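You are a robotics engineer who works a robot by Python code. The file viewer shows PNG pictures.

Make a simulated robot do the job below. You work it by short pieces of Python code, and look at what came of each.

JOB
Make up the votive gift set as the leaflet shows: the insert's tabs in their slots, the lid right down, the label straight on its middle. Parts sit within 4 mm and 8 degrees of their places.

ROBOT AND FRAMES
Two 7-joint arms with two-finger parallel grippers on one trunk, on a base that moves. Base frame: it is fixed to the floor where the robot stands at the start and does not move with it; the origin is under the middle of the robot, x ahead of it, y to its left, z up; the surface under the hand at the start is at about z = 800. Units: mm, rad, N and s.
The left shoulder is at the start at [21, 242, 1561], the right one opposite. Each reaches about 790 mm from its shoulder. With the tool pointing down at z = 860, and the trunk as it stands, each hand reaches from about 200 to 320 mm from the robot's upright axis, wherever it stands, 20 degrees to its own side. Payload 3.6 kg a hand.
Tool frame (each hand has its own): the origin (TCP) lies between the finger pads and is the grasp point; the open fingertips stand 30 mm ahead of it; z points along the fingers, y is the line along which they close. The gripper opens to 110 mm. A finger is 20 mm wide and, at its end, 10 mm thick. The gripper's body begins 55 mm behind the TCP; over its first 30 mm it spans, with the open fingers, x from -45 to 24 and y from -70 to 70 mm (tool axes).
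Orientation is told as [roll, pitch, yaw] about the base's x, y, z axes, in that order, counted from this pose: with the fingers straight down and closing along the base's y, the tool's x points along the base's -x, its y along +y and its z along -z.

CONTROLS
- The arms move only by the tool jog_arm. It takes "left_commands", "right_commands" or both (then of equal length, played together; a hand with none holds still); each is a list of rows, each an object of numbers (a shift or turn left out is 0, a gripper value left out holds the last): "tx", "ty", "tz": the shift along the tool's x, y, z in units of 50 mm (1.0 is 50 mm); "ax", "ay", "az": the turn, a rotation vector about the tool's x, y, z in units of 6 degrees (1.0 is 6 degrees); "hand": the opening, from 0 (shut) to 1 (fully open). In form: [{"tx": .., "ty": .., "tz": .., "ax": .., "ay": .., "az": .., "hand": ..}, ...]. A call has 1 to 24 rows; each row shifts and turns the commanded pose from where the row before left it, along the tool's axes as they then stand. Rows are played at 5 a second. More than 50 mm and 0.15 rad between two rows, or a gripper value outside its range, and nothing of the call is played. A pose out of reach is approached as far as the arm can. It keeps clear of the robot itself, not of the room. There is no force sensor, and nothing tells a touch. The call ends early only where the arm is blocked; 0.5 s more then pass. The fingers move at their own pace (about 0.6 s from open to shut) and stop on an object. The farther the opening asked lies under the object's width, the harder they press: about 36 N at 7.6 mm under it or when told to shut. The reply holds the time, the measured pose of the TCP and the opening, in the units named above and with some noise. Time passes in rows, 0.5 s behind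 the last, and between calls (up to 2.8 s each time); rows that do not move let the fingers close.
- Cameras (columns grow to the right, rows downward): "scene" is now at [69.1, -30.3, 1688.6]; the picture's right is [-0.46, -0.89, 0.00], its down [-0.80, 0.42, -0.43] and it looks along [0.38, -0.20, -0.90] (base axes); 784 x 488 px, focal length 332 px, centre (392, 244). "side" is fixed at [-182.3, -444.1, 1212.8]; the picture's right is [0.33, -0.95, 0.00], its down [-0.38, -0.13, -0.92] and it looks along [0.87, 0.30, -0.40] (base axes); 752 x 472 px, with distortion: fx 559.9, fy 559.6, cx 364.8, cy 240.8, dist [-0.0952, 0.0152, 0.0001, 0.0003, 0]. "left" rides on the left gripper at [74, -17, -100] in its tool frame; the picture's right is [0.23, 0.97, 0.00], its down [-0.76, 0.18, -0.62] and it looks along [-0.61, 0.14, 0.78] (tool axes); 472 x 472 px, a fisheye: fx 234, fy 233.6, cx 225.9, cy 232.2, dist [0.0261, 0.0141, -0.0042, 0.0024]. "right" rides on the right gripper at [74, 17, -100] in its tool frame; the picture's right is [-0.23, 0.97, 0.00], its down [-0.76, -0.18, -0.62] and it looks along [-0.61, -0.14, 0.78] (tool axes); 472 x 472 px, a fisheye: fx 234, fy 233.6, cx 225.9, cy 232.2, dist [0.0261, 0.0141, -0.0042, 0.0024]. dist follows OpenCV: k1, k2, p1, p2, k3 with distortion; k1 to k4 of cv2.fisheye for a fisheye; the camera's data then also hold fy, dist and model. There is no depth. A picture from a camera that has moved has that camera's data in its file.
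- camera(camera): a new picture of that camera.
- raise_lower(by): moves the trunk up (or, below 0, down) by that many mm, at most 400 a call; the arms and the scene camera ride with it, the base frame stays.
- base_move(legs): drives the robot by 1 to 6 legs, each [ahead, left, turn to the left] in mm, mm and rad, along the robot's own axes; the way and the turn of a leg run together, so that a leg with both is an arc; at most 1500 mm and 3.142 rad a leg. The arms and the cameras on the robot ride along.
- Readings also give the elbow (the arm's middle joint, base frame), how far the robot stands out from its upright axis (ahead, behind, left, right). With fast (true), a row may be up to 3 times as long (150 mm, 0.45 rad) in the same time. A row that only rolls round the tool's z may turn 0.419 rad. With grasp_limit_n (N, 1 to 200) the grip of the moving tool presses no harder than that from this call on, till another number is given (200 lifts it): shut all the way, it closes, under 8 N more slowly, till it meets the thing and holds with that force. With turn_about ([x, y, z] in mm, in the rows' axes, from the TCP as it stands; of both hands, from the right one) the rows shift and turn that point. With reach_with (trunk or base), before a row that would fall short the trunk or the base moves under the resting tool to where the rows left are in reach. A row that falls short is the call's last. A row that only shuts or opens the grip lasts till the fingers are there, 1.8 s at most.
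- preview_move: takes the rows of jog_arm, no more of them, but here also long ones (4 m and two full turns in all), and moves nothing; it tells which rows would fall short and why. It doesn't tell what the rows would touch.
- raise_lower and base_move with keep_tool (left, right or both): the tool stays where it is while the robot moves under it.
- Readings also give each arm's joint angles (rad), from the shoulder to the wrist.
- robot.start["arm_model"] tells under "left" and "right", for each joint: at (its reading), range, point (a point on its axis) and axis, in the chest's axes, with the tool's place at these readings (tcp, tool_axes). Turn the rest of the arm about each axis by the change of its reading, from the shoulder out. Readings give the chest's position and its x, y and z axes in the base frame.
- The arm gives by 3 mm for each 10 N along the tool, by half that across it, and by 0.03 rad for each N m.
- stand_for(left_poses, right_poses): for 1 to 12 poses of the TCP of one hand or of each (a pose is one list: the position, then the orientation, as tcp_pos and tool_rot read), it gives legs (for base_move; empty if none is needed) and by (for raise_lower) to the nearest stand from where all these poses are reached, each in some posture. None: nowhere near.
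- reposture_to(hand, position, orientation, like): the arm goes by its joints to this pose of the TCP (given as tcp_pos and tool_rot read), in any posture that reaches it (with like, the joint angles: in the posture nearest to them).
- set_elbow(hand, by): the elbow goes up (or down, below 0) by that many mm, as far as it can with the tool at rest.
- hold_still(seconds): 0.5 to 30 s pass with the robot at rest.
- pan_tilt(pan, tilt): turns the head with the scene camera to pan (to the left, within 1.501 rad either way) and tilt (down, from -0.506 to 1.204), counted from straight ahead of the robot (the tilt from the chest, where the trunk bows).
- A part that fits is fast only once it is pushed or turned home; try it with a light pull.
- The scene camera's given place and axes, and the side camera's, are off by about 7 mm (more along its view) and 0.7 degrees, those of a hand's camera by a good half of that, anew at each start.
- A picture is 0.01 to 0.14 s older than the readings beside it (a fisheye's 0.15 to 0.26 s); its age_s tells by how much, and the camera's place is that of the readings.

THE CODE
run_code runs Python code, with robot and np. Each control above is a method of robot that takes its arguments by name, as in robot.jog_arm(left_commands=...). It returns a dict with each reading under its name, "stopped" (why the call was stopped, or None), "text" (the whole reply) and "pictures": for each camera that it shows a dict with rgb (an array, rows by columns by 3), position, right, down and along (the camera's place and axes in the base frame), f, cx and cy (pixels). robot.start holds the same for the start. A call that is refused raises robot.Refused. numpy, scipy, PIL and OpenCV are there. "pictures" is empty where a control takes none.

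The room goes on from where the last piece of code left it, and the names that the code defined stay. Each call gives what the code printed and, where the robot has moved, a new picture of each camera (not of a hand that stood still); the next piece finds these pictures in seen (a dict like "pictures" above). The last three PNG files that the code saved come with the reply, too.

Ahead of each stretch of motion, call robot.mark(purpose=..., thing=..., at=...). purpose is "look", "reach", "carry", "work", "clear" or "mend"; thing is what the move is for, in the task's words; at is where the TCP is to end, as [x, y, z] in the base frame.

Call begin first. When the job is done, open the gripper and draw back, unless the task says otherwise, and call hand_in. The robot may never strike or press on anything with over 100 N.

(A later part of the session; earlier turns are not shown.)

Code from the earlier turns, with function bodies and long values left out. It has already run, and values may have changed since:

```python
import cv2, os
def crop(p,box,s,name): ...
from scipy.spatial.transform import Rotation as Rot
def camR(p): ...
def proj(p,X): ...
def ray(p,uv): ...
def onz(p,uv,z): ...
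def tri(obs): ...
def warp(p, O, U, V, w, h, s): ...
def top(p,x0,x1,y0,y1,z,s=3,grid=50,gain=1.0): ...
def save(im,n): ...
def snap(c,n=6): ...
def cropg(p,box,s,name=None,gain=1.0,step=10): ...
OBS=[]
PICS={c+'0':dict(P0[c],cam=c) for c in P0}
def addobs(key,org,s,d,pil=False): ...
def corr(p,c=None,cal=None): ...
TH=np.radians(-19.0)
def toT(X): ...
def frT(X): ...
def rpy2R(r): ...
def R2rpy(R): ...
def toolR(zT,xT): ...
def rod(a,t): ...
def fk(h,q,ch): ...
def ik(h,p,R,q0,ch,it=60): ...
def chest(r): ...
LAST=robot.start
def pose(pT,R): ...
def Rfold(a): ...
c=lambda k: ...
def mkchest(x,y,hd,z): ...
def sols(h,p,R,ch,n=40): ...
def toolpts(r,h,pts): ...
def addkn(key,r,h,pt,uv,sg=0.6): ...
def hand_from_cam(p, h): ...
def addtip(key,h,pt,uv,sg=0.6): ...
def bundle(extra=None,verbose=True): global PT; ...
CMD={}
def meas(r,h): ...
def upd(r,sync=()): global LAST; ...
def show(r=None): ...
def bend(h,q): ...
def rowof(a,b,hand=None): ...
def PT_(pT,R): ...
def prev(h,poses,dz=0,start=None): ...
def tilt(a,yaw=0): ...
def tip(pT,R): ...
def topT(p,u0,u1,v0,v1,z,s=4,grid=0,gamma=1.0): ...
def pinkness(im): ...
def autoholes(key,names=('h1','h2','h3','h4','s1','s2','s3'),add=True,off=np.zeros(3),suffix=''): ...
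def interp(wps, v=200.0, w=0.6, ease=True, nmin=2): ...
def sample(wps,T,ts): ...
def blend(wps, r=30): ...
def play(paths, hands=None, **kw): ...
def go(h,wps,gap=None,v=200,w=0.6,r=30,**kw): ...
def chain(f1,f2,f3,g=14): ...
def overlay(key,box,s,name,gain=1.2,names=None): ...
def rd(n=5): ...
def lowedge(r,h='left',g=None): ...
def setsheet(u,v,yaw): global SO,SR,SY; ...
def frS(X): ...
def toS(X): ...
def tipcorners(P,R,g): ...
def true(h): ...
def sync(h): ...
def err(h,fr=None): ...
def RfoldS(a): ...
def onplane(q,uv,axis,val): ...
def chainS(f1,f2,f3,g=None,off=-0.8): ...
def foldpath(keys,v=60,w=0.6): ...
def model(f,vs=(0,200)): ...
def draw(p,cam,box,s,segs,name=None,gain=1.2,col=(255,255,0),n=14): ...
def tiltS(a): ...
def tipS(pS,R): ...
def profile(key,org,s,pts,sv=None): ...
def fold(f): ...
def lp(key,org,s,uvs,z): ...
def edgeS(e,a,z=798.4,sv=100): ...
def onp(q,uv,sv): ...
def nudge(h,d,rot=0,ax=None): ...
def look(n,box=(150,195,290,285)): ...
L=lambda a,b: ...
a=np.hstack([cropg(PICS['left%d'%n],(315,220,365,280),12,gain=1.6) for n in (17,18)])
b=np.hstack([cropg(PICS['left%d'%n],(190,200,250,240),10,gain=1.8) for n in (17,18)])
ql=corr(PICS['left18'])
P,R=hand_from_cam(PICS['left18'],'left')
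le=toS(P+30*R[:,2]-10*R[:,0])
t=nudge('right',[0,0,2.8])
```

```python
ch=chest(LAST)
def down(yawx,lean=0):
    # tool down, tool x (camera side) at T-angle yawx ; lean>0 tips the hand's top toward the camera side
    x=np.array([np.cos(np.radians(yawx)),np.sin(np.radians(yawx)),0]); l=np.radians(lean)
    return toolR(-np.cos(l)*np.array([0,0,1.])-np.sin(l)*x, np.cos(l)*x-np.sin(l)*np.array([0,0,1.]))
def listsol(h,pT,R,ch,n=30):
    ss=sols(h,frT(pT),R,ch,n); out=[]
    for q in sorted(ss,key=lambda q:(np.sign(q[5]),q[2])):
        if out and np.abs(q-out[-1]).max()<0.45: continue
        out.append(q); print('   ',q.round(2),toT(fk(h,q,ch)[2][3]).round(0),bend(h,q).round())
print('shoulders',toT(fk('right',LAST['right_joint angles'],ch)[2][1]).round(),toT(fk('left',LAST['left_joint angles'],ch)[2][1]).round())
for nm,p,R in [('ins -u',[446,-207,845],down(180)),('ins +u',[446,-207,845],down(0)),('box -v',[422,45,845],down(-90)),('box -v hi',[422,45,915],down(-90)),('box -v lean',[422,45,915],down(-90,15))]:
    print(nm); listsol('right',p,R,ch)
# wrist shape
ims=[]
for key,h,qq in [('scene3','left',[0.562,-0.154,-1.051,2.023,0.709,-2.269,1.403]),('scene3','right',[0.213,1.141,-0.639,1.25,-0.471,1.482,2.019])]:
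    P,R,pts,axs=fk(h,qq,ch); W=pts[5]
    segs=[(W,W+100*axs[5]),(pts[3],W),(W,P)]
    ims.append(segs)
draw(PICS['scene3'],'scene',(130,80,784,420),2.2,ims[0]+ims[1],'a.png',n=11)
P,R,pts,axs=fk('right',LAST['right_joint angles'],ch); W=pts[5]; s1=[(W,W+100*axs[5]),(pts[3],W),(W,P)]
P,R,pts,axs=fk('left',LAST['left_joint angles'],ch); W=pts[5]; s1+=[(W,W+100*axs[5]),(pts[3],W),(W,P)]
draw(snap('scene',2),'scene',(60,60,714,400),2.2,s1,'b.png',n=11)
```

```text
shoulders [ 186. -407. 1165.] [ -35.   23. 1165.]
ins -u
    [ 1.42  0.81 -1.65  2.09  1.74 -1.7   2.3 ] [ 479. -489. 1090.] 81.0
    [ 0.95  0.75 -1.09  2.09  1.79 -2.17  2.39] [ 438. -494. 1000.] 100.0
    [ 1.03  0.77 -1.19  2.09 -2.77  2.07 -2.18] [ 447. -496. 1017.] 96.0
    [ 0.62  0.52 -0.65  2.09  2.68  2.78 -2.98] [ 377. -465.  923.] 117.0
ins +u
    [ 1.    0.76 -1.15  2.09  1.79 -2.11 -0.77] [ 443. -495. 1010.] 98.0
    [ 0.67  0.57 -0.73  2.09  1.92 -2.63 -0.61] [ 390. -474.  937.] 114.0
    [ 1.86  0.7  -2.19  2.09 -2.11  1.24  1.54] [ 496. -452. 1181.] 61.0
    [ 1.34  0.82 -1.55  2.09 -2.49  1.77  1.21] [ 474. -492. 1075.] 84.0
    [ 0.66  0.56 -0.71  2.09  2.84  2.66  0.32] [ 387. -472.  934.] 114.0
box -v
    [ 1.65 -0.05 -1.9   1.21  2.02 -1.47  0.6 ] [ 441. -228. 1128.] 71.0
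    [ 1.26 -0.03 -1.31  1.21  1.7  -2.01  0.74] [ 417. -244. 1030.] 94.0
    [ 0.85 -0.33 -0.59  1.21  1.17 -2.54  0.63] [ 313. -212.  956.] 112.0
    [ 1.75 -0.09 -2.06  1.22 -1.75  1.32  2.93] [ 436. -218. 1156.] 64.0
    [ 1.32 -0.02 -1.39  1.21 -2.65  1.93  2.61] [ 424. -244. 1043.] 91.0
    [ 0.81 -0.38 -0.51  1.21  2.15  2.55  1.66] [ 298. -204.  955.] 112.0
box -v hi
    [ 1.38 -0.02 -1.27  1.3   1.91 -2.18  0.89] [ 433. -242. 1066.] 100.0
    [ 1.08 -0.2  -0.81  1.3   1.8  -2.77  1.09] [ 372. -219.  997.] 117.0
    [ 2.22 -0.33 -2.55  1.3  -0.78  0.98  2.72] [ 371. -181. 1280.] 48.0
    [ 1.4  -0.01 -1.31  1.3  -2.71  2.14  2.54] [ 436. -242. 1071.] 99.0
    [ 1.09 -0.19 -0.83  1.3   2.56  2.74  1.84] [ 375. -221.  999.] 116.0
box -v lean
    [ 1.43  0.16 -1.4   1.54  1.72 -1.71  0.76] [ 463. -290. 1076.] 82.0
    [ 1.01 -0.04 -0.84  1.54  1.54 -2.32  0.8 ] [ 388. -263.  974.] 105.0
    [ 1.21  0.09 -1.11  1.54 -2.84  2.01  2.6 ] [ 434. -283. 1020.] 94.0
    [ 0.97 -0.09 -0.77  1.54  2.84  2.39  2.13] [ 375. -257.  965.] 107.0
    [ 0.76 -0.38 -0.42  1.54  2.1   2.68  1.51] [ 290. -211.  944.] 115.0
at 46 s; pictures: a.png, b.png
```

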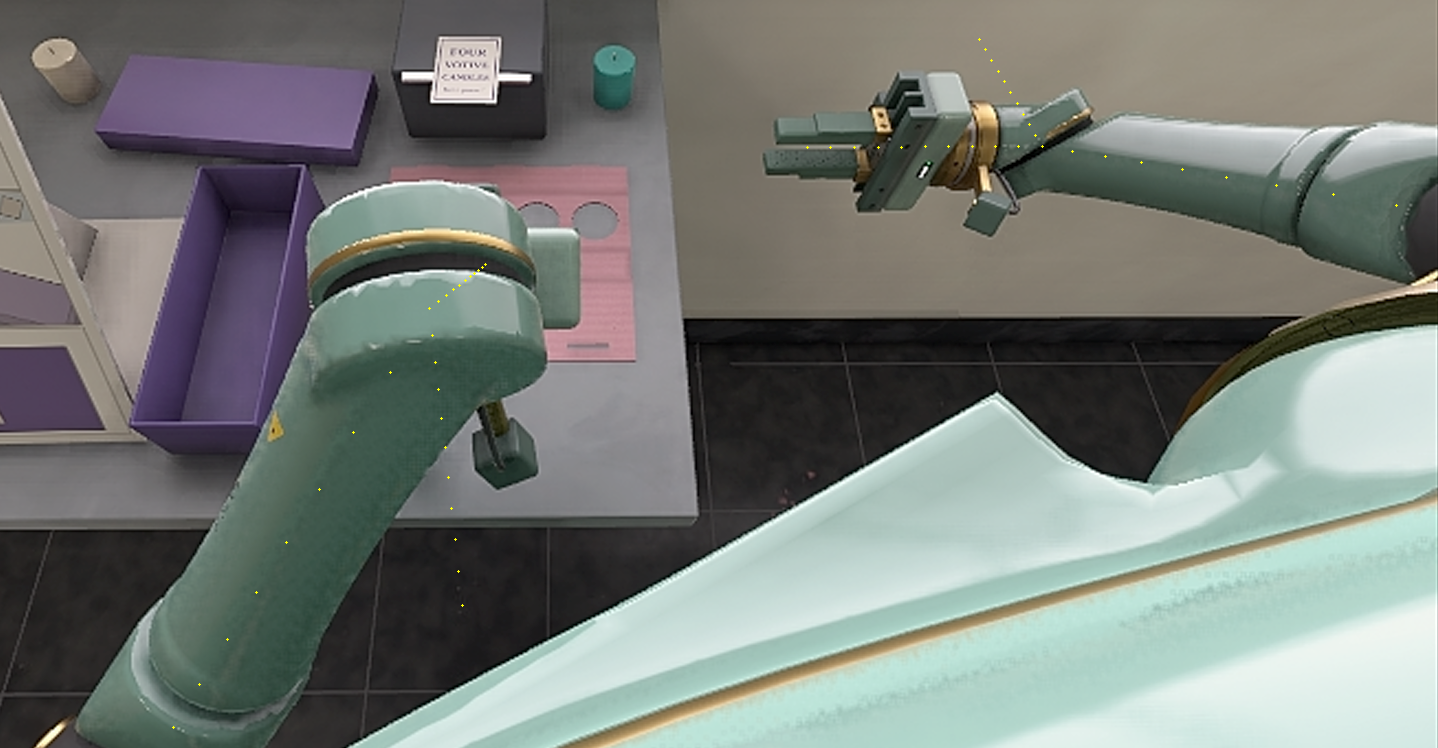

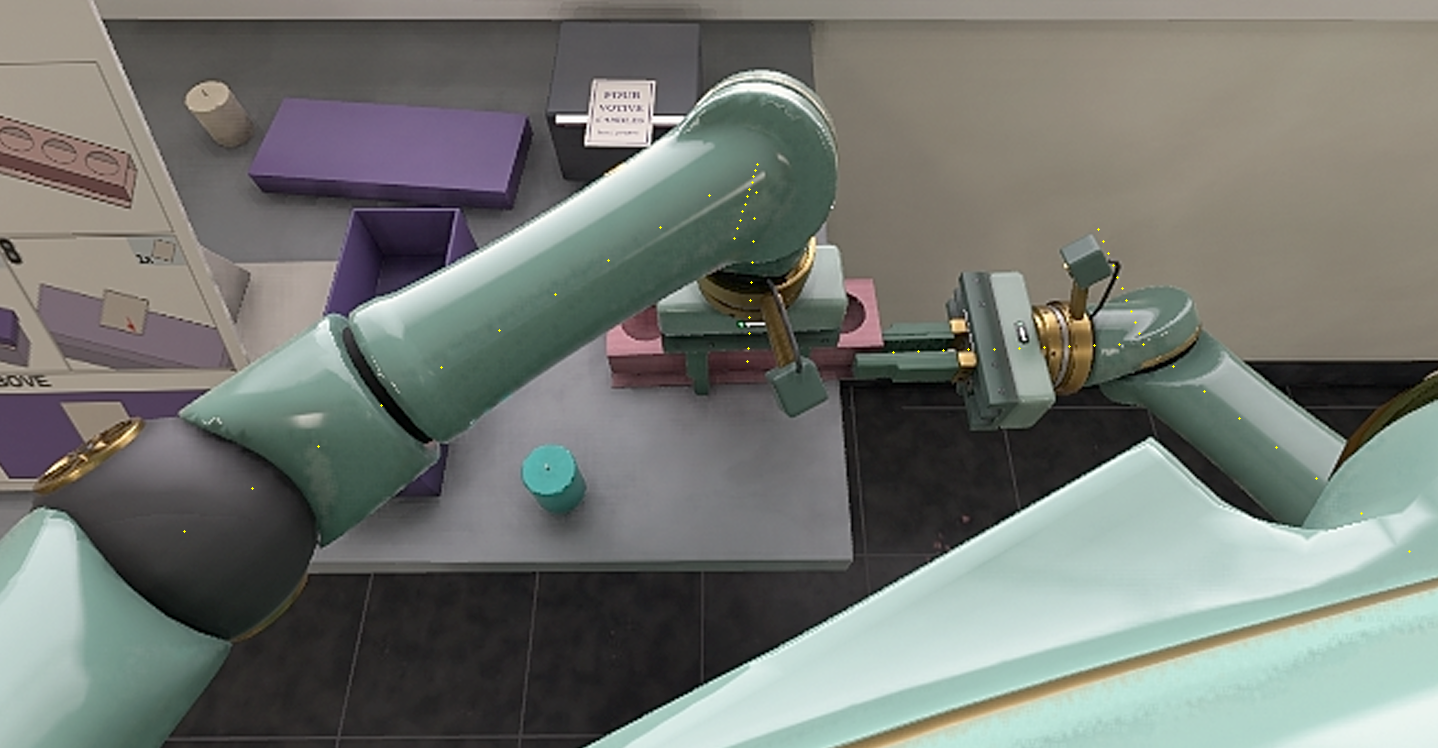

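```python
print('sill', toT(tri([(corr(PICS['side0']),(160+492/5,90+355/5)),(corr(PICS['scene3']),(52,51))])[0]).round())
for k,uv in [('right0',(190+1150/5,920/5))]: print('strut foot',toT(onz(corr(PICS[k]),uv,803)).round())
print('strut apex',toT(tri([(corr(PICS['right3']),(120+803/5,237/5)),(corr(PICS['right10']),(60+390/3.5,356/3.5))])[0]).round())
print('disp far',toT(onz(corr(PICS['scene3']),(130+833/4.5,50+93/4.5),872)).round(),toT(onz(corr(PICS['scene3']),(130+1114/4.5,50+97/4.5),872)).round())
def dbox(P,lo,hi): 
    d=np.maximum(np.maximum(np.array(lo)-P,P-np.array(hi)),0); return np.linalg.norm(d,axis=-1)
LA=np.array([152.,264.]); LL=np.linalg.norm(LA); LA/=LL
def obst(P):
    # P in T frame -> dict of distances
    a=(P[:,0]-326)*LA[0]+(P[:,2]-800)*LA[1]; n=(P[:,0]-326)*LA[1]-(P[:,2]-800)*LA[0]
    d={'leaf':dbox(np.stack([a,P[:,1],n],-1),[0,101,-1],[LL,520,7])}
    s=np.maximum(((P[:,0]-530)*185+(P[:,2]-800)*85)/203.6,0); s=np.maximum(s,-n)
    d['strut']=np.hypot(s,np.maximum(np.maximum(150-P[:,1],P[:,1]-470),0))
    d['disp']=dbox(P,[600,-175,700],[722,-57,876]); d['sill']=dbox(P,[755,-2000,845],[900,430,900]); d['wall']=np.maximum(795-P[:,0],0)
    d['table']=dbox(P,[262,-283,770],[800,760,800])
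    return d
HANDPTS=np.array([[x,y,z] for x in(-24,24) for y in(-66,-33,0,33,66) for z in(-55,-80,-105)]+[[-45,y,z] for y in(-17,17) for z in(-60,-105)],float)
def clear(h,q,ch,ret=False):
    P,R,pts,axs=fk(h,q,ch); S_,E,W=pts[1],pts[3],pts[5]
    sp=[(S_+(E-S_)*t,52) for t in np.linspace(0,1,7)]+[(E,58)]+[(E+(W-E)*t,44-10*t) for t in np.linspace(0,1,9)]+[(W,52),(W+45*R[:,2],36),(P+R@np.array([80,17 if h=='right' else -17,-108]),24)]+[(P+R@x,0) for x in HANDPTS]
    X=toT(np.array([s[0] for s in sp])); r=np.array([s[1] for s in sp]); d=obst(X)
    m={k:(v-r).min() for k,v in d.items()}; k=min(m,key=m.get)
    return (round(m[k]),k)
def standch(u,v,hdT,z=1168):
    hd=np.radians(hdT)+TH; c=frT([u,v,z])+56*np.array([np.cos(hd),np.sin(hd),0])
    return (c,Rot.from_euler('ZY',[hd,0.164]).as_matrix())
def scan(h,pT,R,ch,branch,n=14):
    out=[]
    for q3 in np.linspace(-2.2,0.4,7):
        for q7 in (-1.5,1.5):
            q0=[1.2+0.3*(-1.2-q3),0.3,q3,1.3,1.7 if branch<0 else -2.2,2.0*branch,q7]
            q,e=ik(h,frT(pT),R,q0,ch,40)
            if e<0.5 and np.sign(q[5])==branch and abs(q[5])<2.45 and q[1]>-0.33:
                if not any(np.abs(q-o).max()<0.3 for o in out): out.append(q)
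                break
    for q in out: print('    ',q.round(2),toT(fk(h,q,ch)[2][3]).round(0),bend(h,q).round(),clear(h,q,ch))
for st in [(8,30,50),(8,-30,65)]:
    c2=standch(*st); print(st,toT(fk('right',LAST['right_joint angles'],c2)[2][1]).round())
    for nm,p,R in [('A vert',[593,298,862],down(-90)),('A lean25',[593,285,860],down(-100,25)),('B vert',[660,240,862],down(-120)),('box',[422,10,900],down(180))]:
        print('  ',nm); scan('right',p,R,c2,-1)
```

```text
sill [730. 406. 899.]
strut foot [505. 188. 803.]
strut apex [ 446.  182. 1004.]
disp far [712. -59. 872.] [ 709. -176.  872.]
(8, 30, 50) [ 241.  -68. 1165.]
   A vert
     [ 1.8   0.61 -2.09  1.26  2.16 -1.33  0.27] [ 536.   39. 1169.] 65.0 (46, 'strut')
     [ 1.59  0.66 -1.7   1.26  2.   -1.58  0.38] [ 539.   23. 1123.] 76.0 (41, 'leaf')
     [ 1.38  0.65 -1.33  1.26  1.87 -1.82  0.45] [ 531.   17. 1079.] 86.0 (23, 'leaf')
     [ 1.18  0.58 -0.96  1.26  1.75 -2.06  0.51] [ 513.   20. 1036.] 96.0 (13, 'leaf')
     [ 1.03  0.45 -0.62  1.26  1.62 -2.32  0.54] [486.  35. 997.] 105.0 (8, 'leaf')
   A lean25
     [ 1.75  0.91 -2.03  1.63  1.64 -0.82  0.48] [ 554.  -54. 1156.] 40.0 (33, 'strut')
     [ 1.4   0.96 -1.53  1.63  1.57 -1.08  0.49] [ 548.  -74. 1100.] 53.0 (33, 'strut')
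     [ 1.09  0.91 -1.08  1.63  1.51 -1.32  0.49] [ 532.  -79. 1048.] 64.0 (33, 'strut')
     [ 0.84  0.76 -0.66  1.63  1.44 -1.58  0.46] [504. -71. 994.] 76.0 (33, 'strut')
     [ 0.69  0.54 -0.31  1.63  1.35 -1.86  0.41] [462. -43. 944.] 88.0 (32, 'leaf')
     [ 0.66  0.05  0.22  1.63  1.04 -2.25  0.15] [369.  53. 905.] 103.0 (-29, 'leaf')
   B vert
     [ 1.83  0.72 -2.18  1.18  2.24 -1.31  0.55] [ 547.    3. 1173.] 63.0 (31, 'sill')
     [ 1.62  0.79 -1.77  1.18  2.05 -1.53  0.66] [ 549.  -15. 1132.] 74.0 (31, 'sill')
     [ 1.38  0.79 -1.33  1.18  1.89 -1.77  0.75] [ 542.  -22. 1088.] 84.0 (31, 'sill')
     [ 1.17  0.71 -0.91  1.18  1.75 -2.01  0.8 ] [ 527.  -17. 1045.] 94.0 (31, 'sill')
     [ 1.01  0.56 -0.5   1.18  1.58 -2.28  0.83] [ 501.    3. 1004.] 104.0 (31, 'sill')
   box
(8, -30, 65) [ 259.  -64. 1165.]
   A vert
     [ 1.85  0.88 -2.15  1.35  2.13 -1.31  0.33] [ 555.   38. 1174.] 64.0 (46, 'strut')
     [ 1.59  0.94 -1.72  1.35  2.   -1.54  0.43] [ 558.   22. 1131.] 74.0 (46, 'strut')
     [ 1.33  0.93 -1.29  1.35  1.89 -1.76  0.5 ] [ 553.   14. 1089.] 84.0 (41, 'leaf')
     [ 1.09  0.86 -0.89  1.35  1.8  -2.    0.56] [ 539.   14. 1047.] 93.0 (29, 'leaf')
     [ 0.93  0.72 -0.54  1.35  1.71 -2.25  0.61] [ 514.   23. 1006.] 103.0 (24, 'leaf')
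   A lean25
     [ 1.67  1.21 -1.92  1.7   1.56 -0.88  0.58] [ 572.  -60. 1147.] 43.0 (33, 'strut')
     [ 1.32  1.22 -1.48  1.7   1.54 -1.03  0.57] [ 568.  -72. 1114.] 50.0 (33, 'strut')
     [ 0.97  1.18 -1.02  1.7   1.51 -1.19  0.56] [ 559.  -79. 1078.] 58.0 (33, 'strut')
     [ 0.64  1.02 -0.52  1.7   1.46 -1.45  0.54] [ 537.  -80. 1021.] 70.0 (33, 'strut')
     [ 0.49  0.74 -0.12  1.7   1.38 -1.78  0.49] [491. -59. 954.] 85.0 (33, 'strut')
     [ 0.58  0.19  0.39  1.7   1.11 -2.26  0.25] [385.  39. 897.] 103.0 (-12, 'leaf')
   B vert
     [ 2.05  0.92 -2.54  1.28  2.33 -1.14  0.52] [ 559.   15. 1204.] 56.0 (31, 'sill')
     [ 1.41  1.09 -1.46  1.28  1.96 -1.63  0.77] [ 566.  -27. 1114.] 78.0 (31, 'sill')
     [ 1.15  1.04 -1.03  1.28  1.87 -1.82  0.83] [ 558.  -30. 1078.] 86.0 (31, 'sill')
     [ 0.85  0.84 -0.42  1.28  1.7  -2.19  0.91] [ 530.  -16. 1015.] 101.0 (31, 'sill')
   box
at 46 s; pictures: none, as the robot has not moved
```

```python
def mix(a,b,t): return sample([a,b],[0,1],[t])[0]
Rp=down(180+20,25)
park=(frT([150,200,900]),Rp)
L0=CMD['left']; R0_=CMD['right']
wl=[L0,nudge('left',[-1,0,8]),nudge('left',[-12,0,85]),(frT([270,-50,945]),down(185,10)),park]
pl=interp(blend(wl,35),200,0.6)
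rs=(frT([430,-400,960]),R0_[1])
wr=[R0_,nudge('right',[0,-45,0]),rs]
pr=[nudge('right',[0,-6,0]),nudge('right',[0,-20,0])]+interp(blend([nudge('right',[0,-20,0]),nudge('right',[0,-55,0]),rs],15),150,0.6)
print(len(pl),len(pr),prev('left',pl),prev('right',pr))
# joint path of the later re-posture
pe=frT([446,-215,950]); Re=down(180+2)
qs,e1=ik('right',rs[0],rs[1],LAST['right_joint angles'],ch); like,e2=ik('right',pe,Re,[1.4,0.8,-1.6,2.0,1.75,-1.9,2.3],ch); print(qs.round(2),like.round(2),e1,e2)
for t in np.linspace(0,1,9):
    q=qs+(like-qs)*t; P,R,pts,_=fk('right',q,ch); print(toT(P).round(0),toT(R[:,2]).round(2),toT(pts[5]).round(0),clear('right',q,ch))
```

```text
15 9 left hand would fall short: row 8, 11, 12, 13, 14, 15 (row 8: the arm would meet the robot's body; short by 32.0 mm and 0.035 rad; the last pose is in reach with the trunk moved by 50.0 mm; with reach_with the robot looks for a place from which the rows are in reach) every row is in reach
[-0.62  0.7   0.64  2.01 -1.09  1.5  -2.04] [ 1.6   0.87 -1.5   2.2   2.11 -1.94  2.4 ] 0.08437944664313553 0.0013726664324569722
[ 430. -400.  960.] [-0.03  1.    0.  ] [ 436. -590.  960.] (211, 'table')
[ 493. -332. 1019.] [0.13 0.93 0.33] [ 468. -509.  956.] (174, 'table')
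[ 546. -275. 1067.] [0.3  0.82 0.49] [ 490. -431.  974.] (160, 'table')
[ 580. -209. 1086.] [0.43 0.8  0.43] [ 498. -361. 1005.] (139, 'disp')
[ 578. -136. 1076.] [0.44 0.88 0.18] [ 494. -303. 1041.] (99, 'disp')
[ 541.  -83. 1040.] [ 0.31  0.93 -0.18] [ 482. -260. 1075.] (137, 'disp')
[491. -80. 992.] [ 0.13  0.8  -0.58] [ 466. -232. 1103.] (133, 'disp')
[ 455. -131.  955.] [ 0.01  0.45 -0.89] [ 453. -217. 1124.] (147, 'disp')
[ 446. -215.  950.] [-0. -0. -1.] [ 446. -215. 1140.] (174, 'disp')
at 46 s; pictures: scene, side
```

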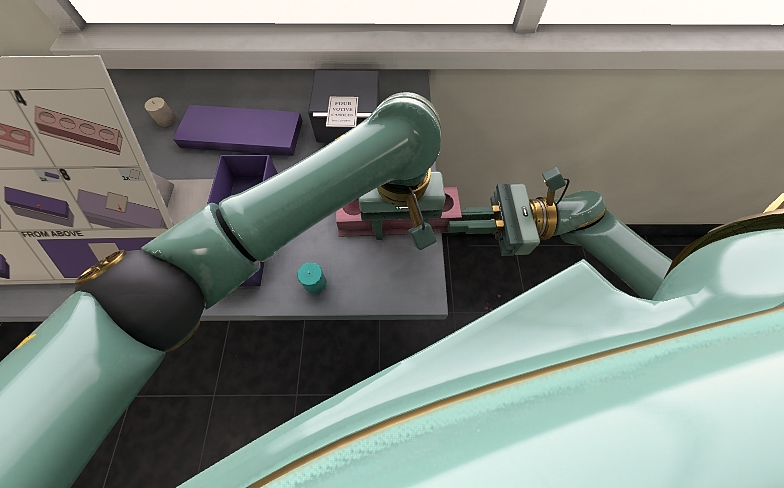

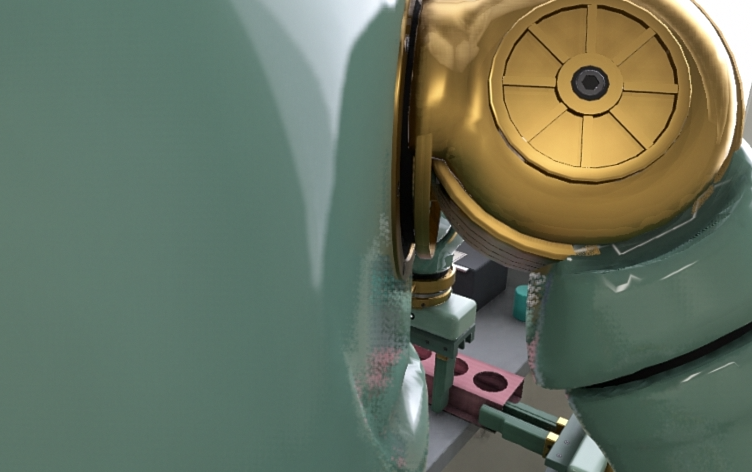

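```python
best=None
for via,pk,ln in [((310,-10,930),(200,300,880),10),((315,0,925),(230,280,900),15),((320,0,925),(180,360,900),20)]:
    park=(frT(pk),down(200,ln))
    wl=[L0,nudge('left',[-1,0,8]),nudge('left',[-10,0,80]),(frT(via),down(185,10)),park]
    pl=interp(blend(wl,35),200,0.6); t1=prev('left',pl); print(pk,len(pl),t1)
    q=np.array(LAST['left_joint angles']); cl=[]
    for p in pl[3:]:
        q,e=ik('left',p[0],p[1],q,ch); cl.append(clear('left',q,ch)[0])
    print(cl,q.round(2))
    if 'every row' in t1 and best is None: best=pl
```

```text
(200, 300, 880) 17 every row is in reach
[135, 148, 130, 113, 107, 106, 102, 105, 113, 121, 129, 136, 143, 141] [ 0.62  1.33 -0.67  2.1   1.68 -1.62  1.04]
(230, 280, 900) 16 every row is in reach
[136, 147, 123, 104, 98, 96, 96, 100, 108, 117, 124, 131, 135] [ 0.68  1.25 -0.66  2.16  1.63 -1.69  1.15]
(180, 360, 900) 18 every row is in reach
[136, 146, 118, 99, 95, 95, 101, 109, 121, 133, 145, 156, 166, 168, 169] [ 0.44  1.6  -0.6   2.05  1.6  -1.12  0.73]
at 46 s; pictures: scene, side
```

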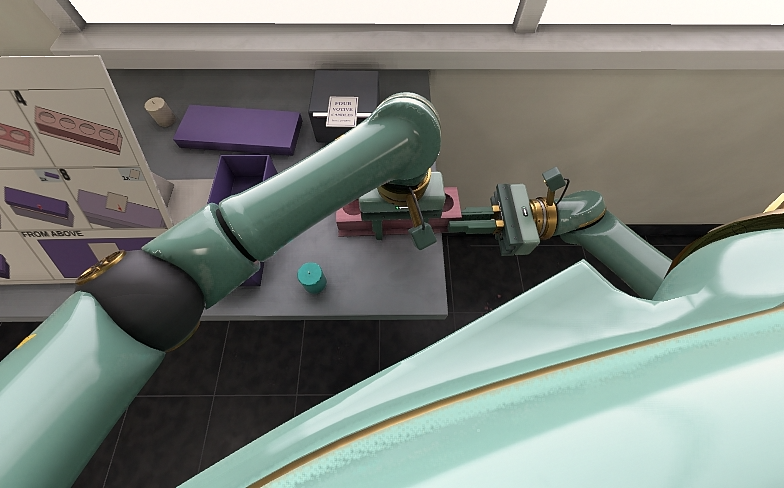

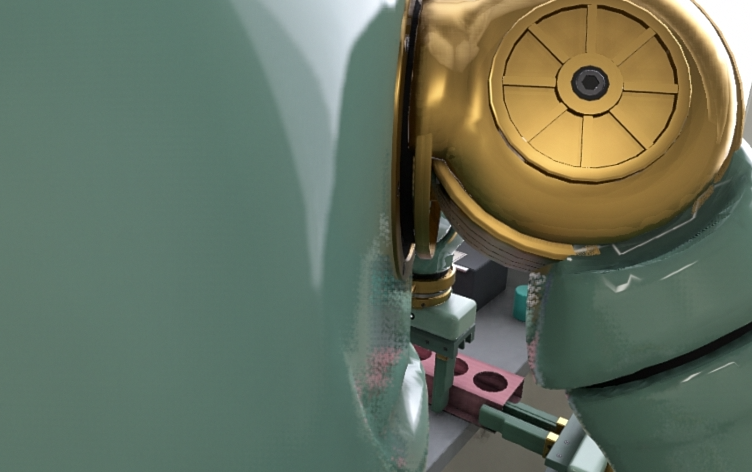

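```python
robot.mark(purpose='clear',thing='the folded insert',at=rs[0].round().tolist())
play({'right':pr,'left':[L0]*3+best},{'right':[9,9,9,9,16,24,30]}); show()
for c_ in ['scene','left','side']: PICS[c_+'20']=dict(snap(c_,6),cam=c_)
save(topT(corr(PICS['scene20']),390,500,-330,-80,831.5,5,20),'a.png')
```

```text
t 50.8 stopped None base [-64.8, -213.0, 0.143] chest [-10.2, -209.0, 1169.0]
left [201.1 298.7 877.5] z [ 0.167  0.057 -0.984] x [-0.926 -0.334 -0.176] gap 55.3  err [ 1.1 -1.3 -2.5] rot [-0.1 -0.2 -0.2] 
    q [0.749, 1.363, -0.833, 2.1, 1.663, -1.555, 1.028] elbow [-116.  320. 1106.]
right [ 430.1 -398.4  960. ] z [-0.032  0.999  0.002] x [-0.002 -0.002  1.   ] gap 29.4  err [0.1 1.6 0. ] rot [ 0.1 -0.1  0.1] 
    q [-0.593, 0.688, 0.635, 2.007, -1.112, 1.517, -2.035] elbow [ 155. -659.  984.]
at 51 s; pictures: scene, right, left, side, a.png
```

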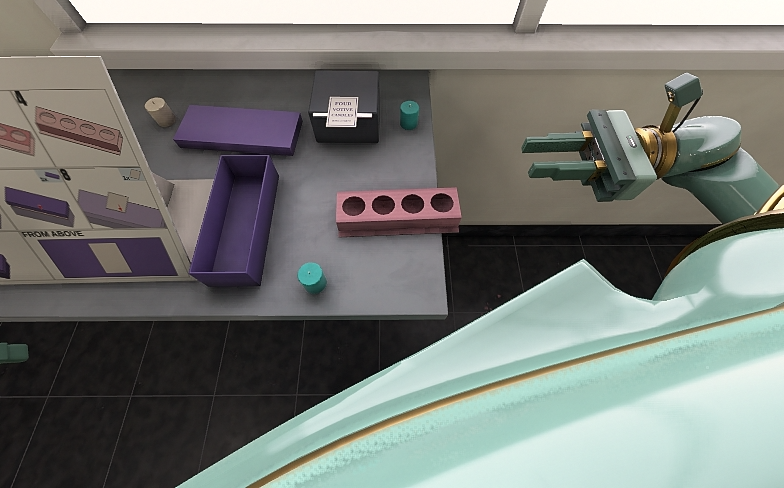

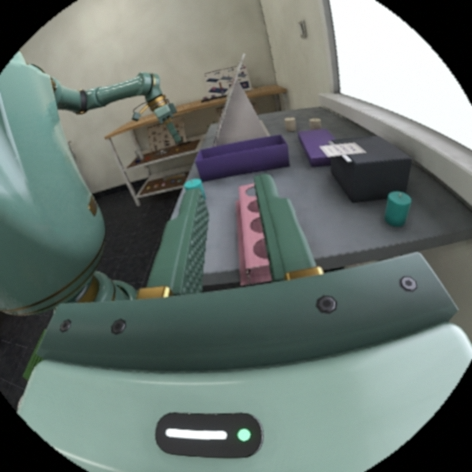

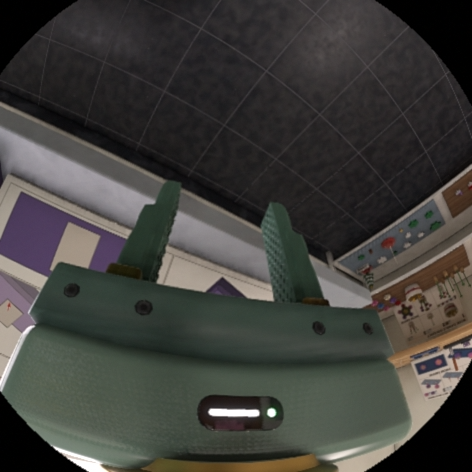

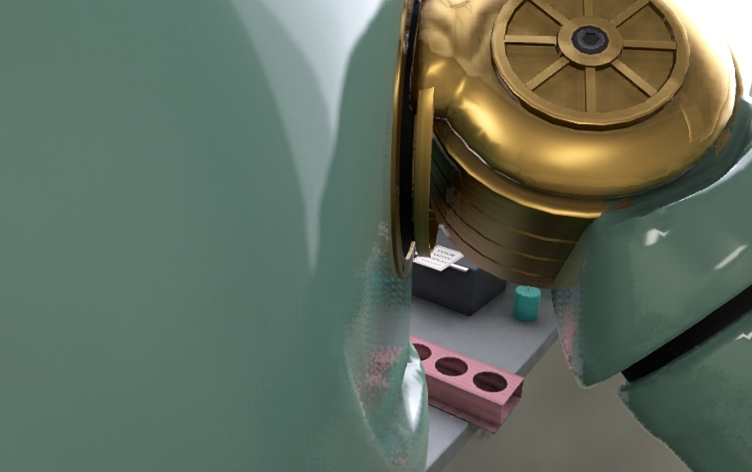

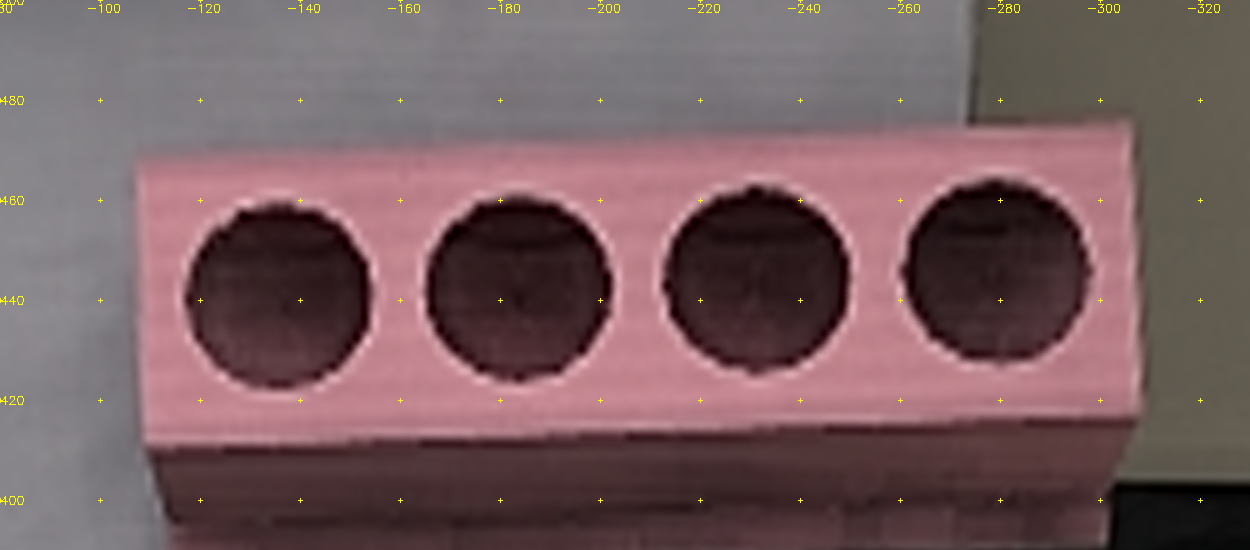

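```python
pe=frT([446,-210,935]); Re=down(180+1.8)
like,e2=ik('right',pe,Re,[1.45,0.8,-1.55,2.1,1.9,-1.9,2.35],ch); print(like.round(2),e2)
robot.mark(purpose='reach',thing='the insert',at=frT([446,-207,848]).round().tolist())
try:
    r=upd(robot.reposture_to(hand='right',position=pe.tolist(),orientation=R2rpy(Re).tolist(),like=like.tolist())); CMD['right']=(pe,Re); show(); err('right')
    for c_ in ['right']: PICS[c_+'21']=dict(snap(c_,6),cam=c_)
    save(topT(corr(PICS['right21']),390,500,-330,-80,830,5,20),'a.png')
except robot.Refused as e: print('refused',e)
```

```text
[ 1.56  0.85 -1.51  2.18  2.05 -1.92  2.39] 0.04024501705681663
t 55.3 stopped None base [-64.8, -213.0, 0.143] chest [-10.4, -209.6, 1167.9]
left [201.6 298.5 877.7] z [ 0.167  0.055 -0.984] x [-0.926 -0.334 -0.176] gap 55.3  err [ 1.6 -1.5 -2.3] rot [-0.2 -0.2 -0.2] 
    q [0.752, 1.363, -0.831, 2.101, 1.669, -1.559, 1.03] elbow [-118.  320. 1108.]
right [ 446.2 -210.5  935. ] z [ 0.002  0.003 -1.   ] x [-0.999 -0.034 -0.002] gap 29.4  err [ 0.2 -0.5  0. ] rot [ 0.2 -0.1  0.1] 
    q [1.578, 0.857, -1.531, 2.192, 2.047, -1.902, 2.384] elbow [ 486. -498. 1129.]
right true T [ 445.9 -211.1  935.2] err [-0.1 -1.1  0.2] rot [ 0.11 -0.08  0.03]
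at 55 s; pictures: scene, right, side, a.png
```

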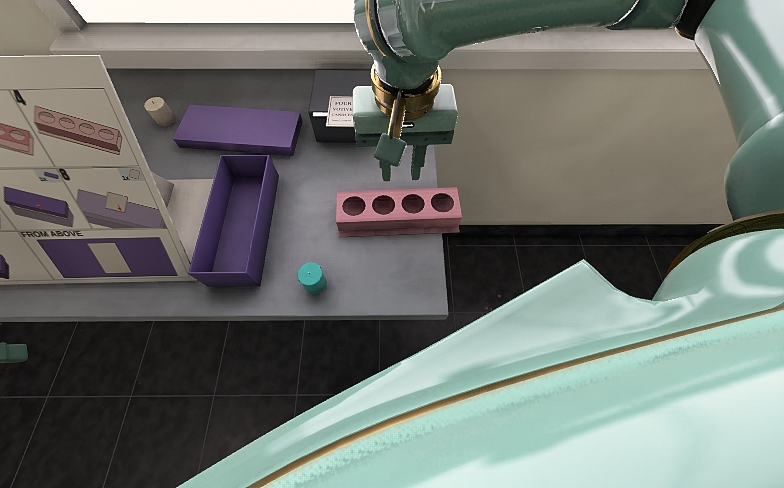

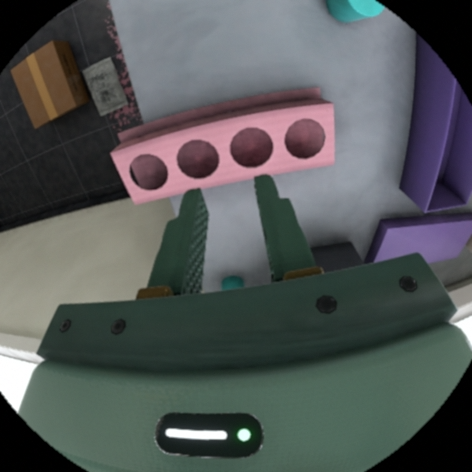

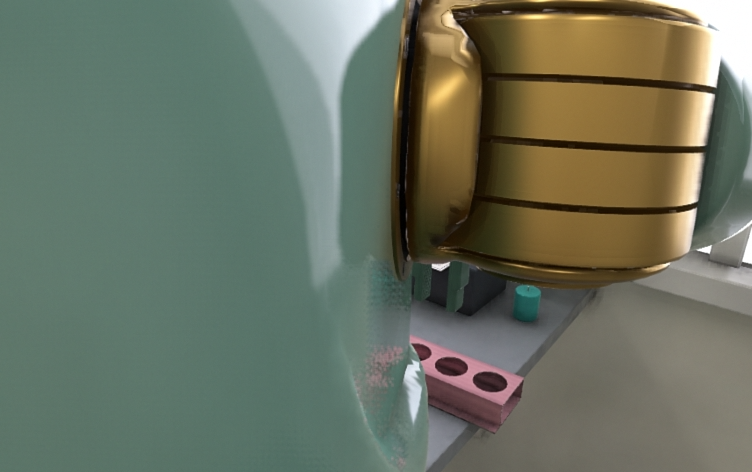

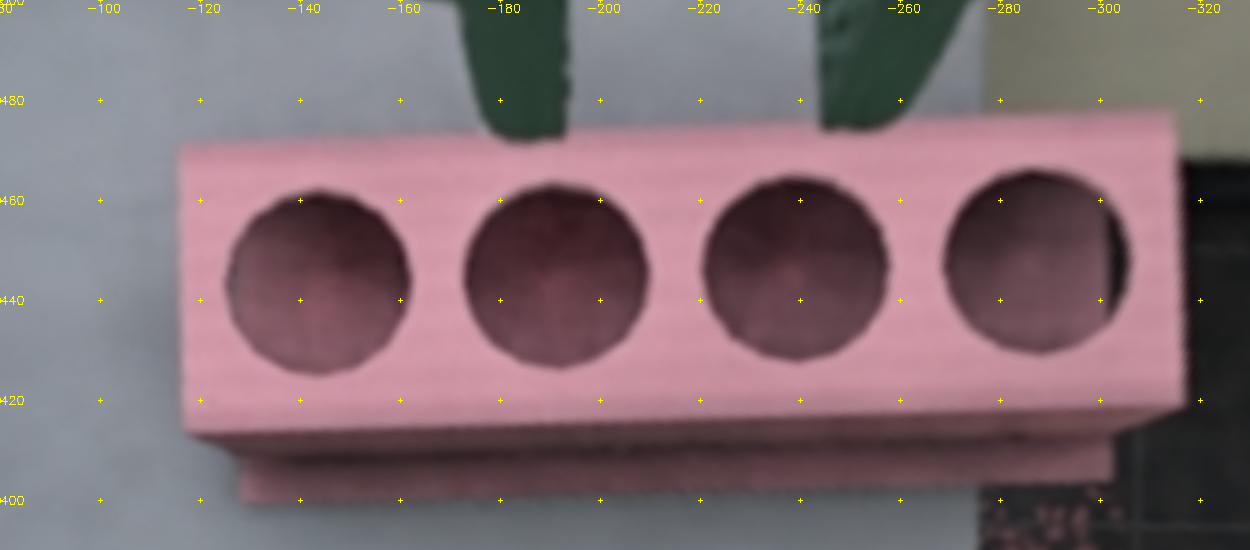

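```python
for c_ in ['scene','side']: PICS[c_+'21']=dict(snap(c_,6),cam=c_)
P,R=hand_from_cam(PICS['right21'],'right'); row=[]
for kk in ['scene21','side21']:
    q=corr(PICS[kk]); a=proj(q,tipcorners(P,R,29.4)); o=(a.mean(0)-[35,45]).round().astype(int); im=cropg(PICS[kk],(o[0],o[1],o[0]+70,o[1]+70),10,gain=1.5)
    for x in a: cv2.circle(im,tuple(((x-o)*10).astype(int).tolist()),3,(255,255,0),-1)
    row.append(im); print(o)
save(np.hstack(row),'a.png')
overlay('right21',(100,0,472,310),3.5,'b.png',names=['bFR','b0FR','bFL','leafTR','d0NL','d0NR','lNL','lNR','tF','tN','LNR','LNL','L0NR','LFR','cA','cB'])
overlay('scene21',(130,50,470,330),4,'c.png',names=['bFR','b0FR','bFL','bNL','bNR','leafTR','d0NL','d0NR','lNL','lNR','tF','tN','LNR','LNL','L0NR','LFR','cA','cB'])
print({k:v for k,v in PICS['right21'].items() if k!='rgb'})
```

```text
[367 129]
[405 258]
{'position': array([ 287.6, -306.6, 1035.1]), 'right': array([0.502, 0.865, 0.004]), 'down': array([ 0.675, -0.394,  0.624]), 'along': array([ 0.541, -0.311, -0.781]), 'f': 234.0, 'cx': 225.9, 'cy': 232.2, 'fy': 233.6, 'dist': array([ 0.026,  0.014, -0.004,  0.002]), 'model': 'fisheye', 'age_s': 0.186, 'cam': 'right'}
at 55 s; pictures: a.png, b.png, c.png
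```

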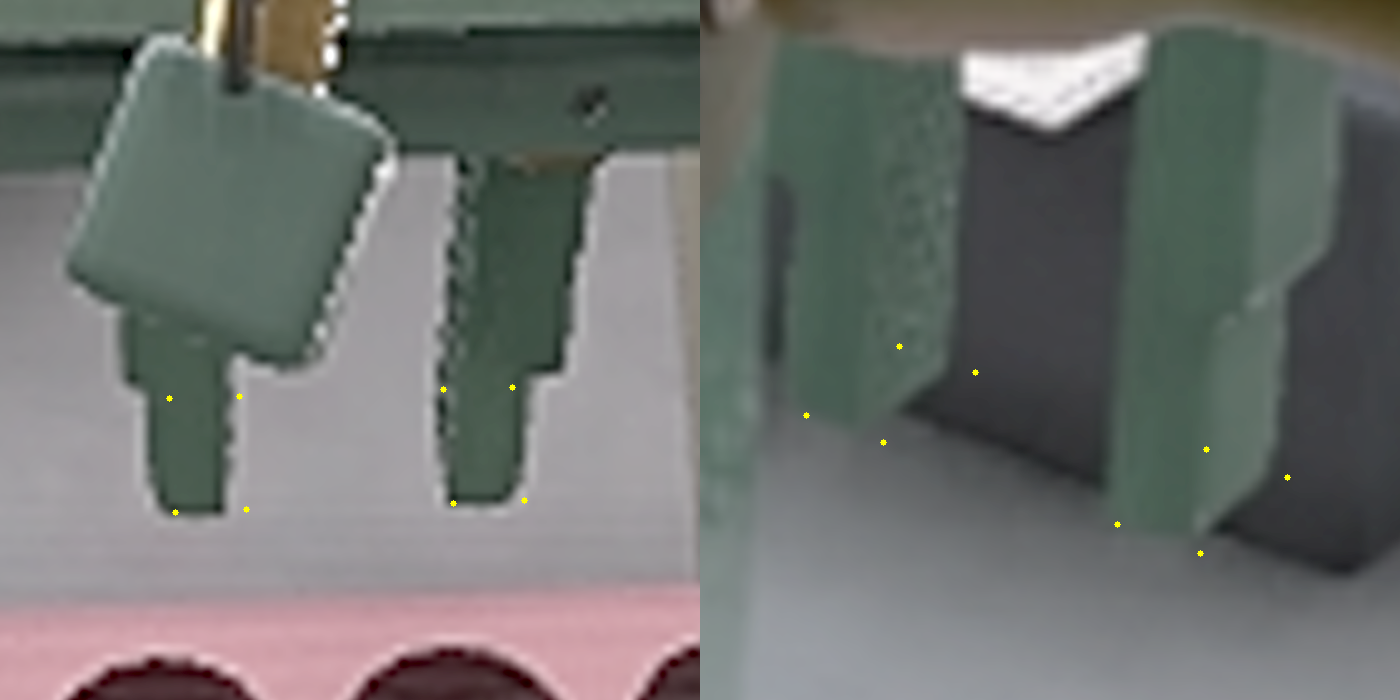

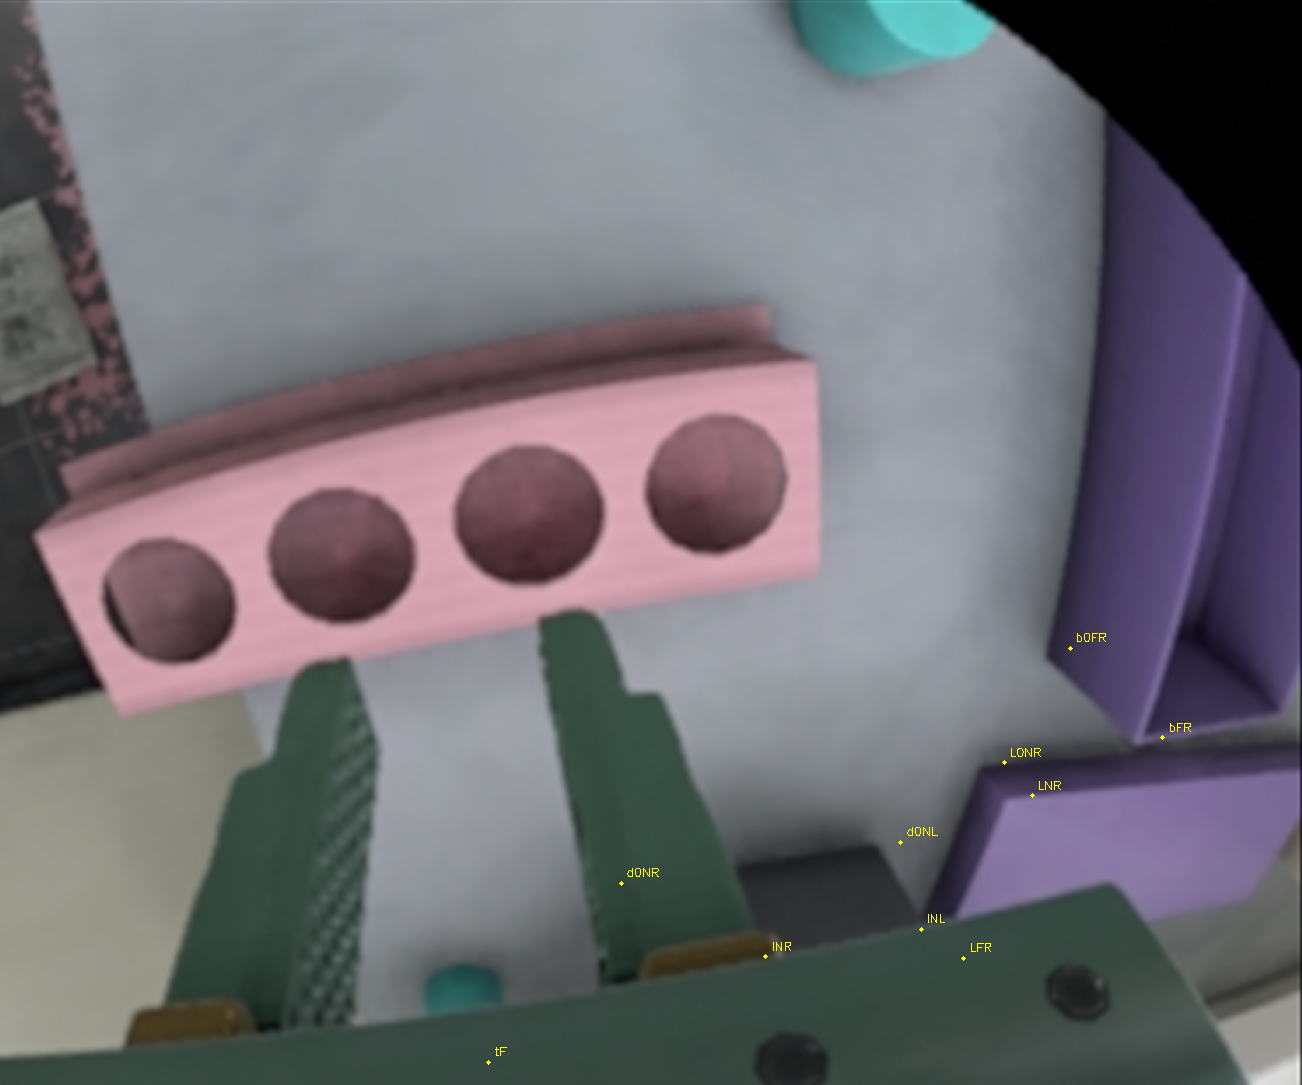

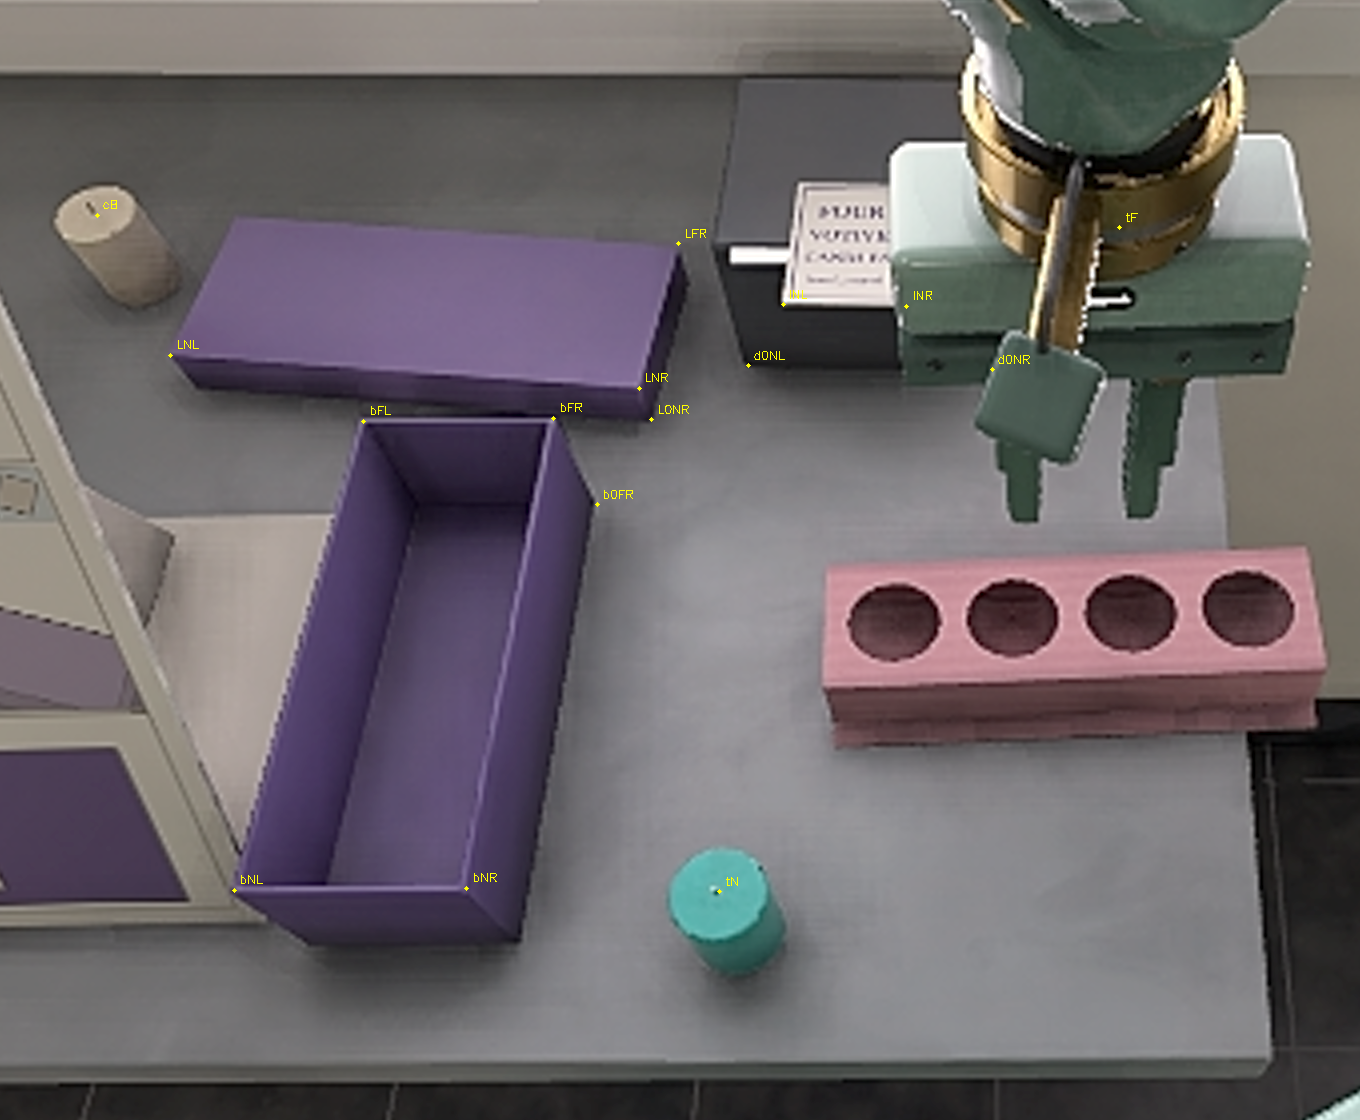

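```python
P,R,_,_=fk('right',LAST['right_joint angles'],chest(LAST)); Pm,Rm=meas(LAST,'right')
print('fk-reading',toT(P-Pm).round(1),np.degrees(toT(Rot.from_matrix(R@Rm.T).as_rotvec())).round(2))
addobs('right9',(60,0),3.5,dict(leafTR=(710,592),bFR=(484,358),b0FR=(430,260),d0NL=(253,363),d0NR=(122,416),lNL=(388,489)))
addobs('right10',(60,0),3.5,dict(leafTR=(258,378),bFR=(531,139),b0FR=(645,98)))
addobs('right11',(60,0),3.5,dict(leafTR=(258,246),bFR=(629,156),b0FR=(751,174),LNL=(678,90)))
addobs('right15',(160,60),4.5,dict(bFR=(492,59),b0FR=(571,180),LNR=(659,80),L0NR=(692,127),LNL=(587,40),d0NR=(997,155),d0NL=(805,93)))
addobs('right16',(160,60),4.5,dict(bFR=(554,83),b0FR=(588,217),LNL=(620,100),LNR=(704,150),L0NR=(719,201),d0NL=(842,206),d0NR=(1021,298)))
addobs('right21',(100,0),3.5,dict(b0FR=(1047,656),bFR=(1137,745),bFL=(1280,713),L0NR=(980,769),LNR=(1003,797),d0NL=(877,845),
   kNR=(35,535),kNL=(816,361),kFL=(821,574),kFR=(122,714),k0NR=(60,466),k0NL=(767,304)))
addobs('scene21',(130,50),4,dict(kNR=(1326,666),kNL=(824,688),kFL=(827,567),kFR=(1306,547),k0NR=(1319,727),k0NL=(835,746),b0FR=(595,503),bFR=(555,419),bFL=(361,421),bNL=(234,889),bNR=(468,887),b0NR=(521,940),b0NL=(309,943),LNL=(171,356),LNR=(640,389),LFR=(679,249),LFL=(236,217),L0NR=(651,420),tN=(719,894),cB=(96,214),d0NL=(748,366)))
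addobs('side21',(430,360),10,dict(kNR=(718,452),kFR=(935,175),k0NR=(650,722)))
for k in ['right9','right10','right11','right15','right16','right21','right3']:
    q=corr(PICS[k]); print(k,[(n,(uv-proj(q,PT[n])).round(1).tolist()) for kk,n,uv in OBS if kk==k and n in PT])
```

```text
fk-reading [-1.2 -0.3  0.1] [-0.05 -0.09  0.15]
right9 [('leafTR', [0.9, -0.1]), ('bFR', [-0.4, 0.8]), ('b0FR', [-2.4, 1.4]), ('d0NL', [-0.0, 2.0]), ('d0NR', [-2.8, 3.4]), ('lNL', [-1.2, 3.4])]
right10 [('leafTR', [0.1, 1.9]), ('bFR', [-1.8, 0.4]), ('b0FR', [-2.7, -2.0])]
right11 [('leafTR', [0.2, 0.5]), ('bFR', [-0.8, 0.6]), ('b0FR', [0.2, -0.7]), ('LNL', [-0.4, 0.6])]
right15 [('bFR', [-0.7, -0.6]), ('b0FR', [1.2, -1.5]), ('LNR', [-0.6, 0.3]), ('L0NR', [0.2, -0.6]), ('LNL', [0.5, -0.0]), ('d0NR', [0.6, -0.2]), ('d0NL', [-0.7, -1.0])]
right16 [('bFR', [0.6, 0.0]), ('b0FR', [2.3, -0.9]), ('LNL', [0.3, -0.7]), ('LNR', [0.1, 0.5]), ('L0NR', [1.0, -0.6]), ('d0NL', [0.8, 0.2]), ('d0NR', [0.6, 0.6])]
right21 [('b0FR', [-6.6, 2.3]), ('bFR', [-7.3, 2.2]), ('bFL', [-8.1, 1.0]), ('L0NR', [-6.8, 1.9]), ('LNR', [-8.2, 0.5]), ('d0NL', [-6.7, 0.9])]
right3 [('iFR', [0.2, -0.7]), ('s3', [0.1, -0.2]), ('s2', [0.2, -0.4]), ('s1', [-0.0, -0.5]), ('b0FR', [0.1, -0.2]), ('bFR', [-0.7, 0.0]), ('d0NR', [-0.3, -1.2]), ('tF', [-0.0, -0.2]), ('leafTR', [-0.1, -0.2]), ('lNL', [0.4, 0.2])]
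at 55 s; pictures: none, as the robot has not moved
```

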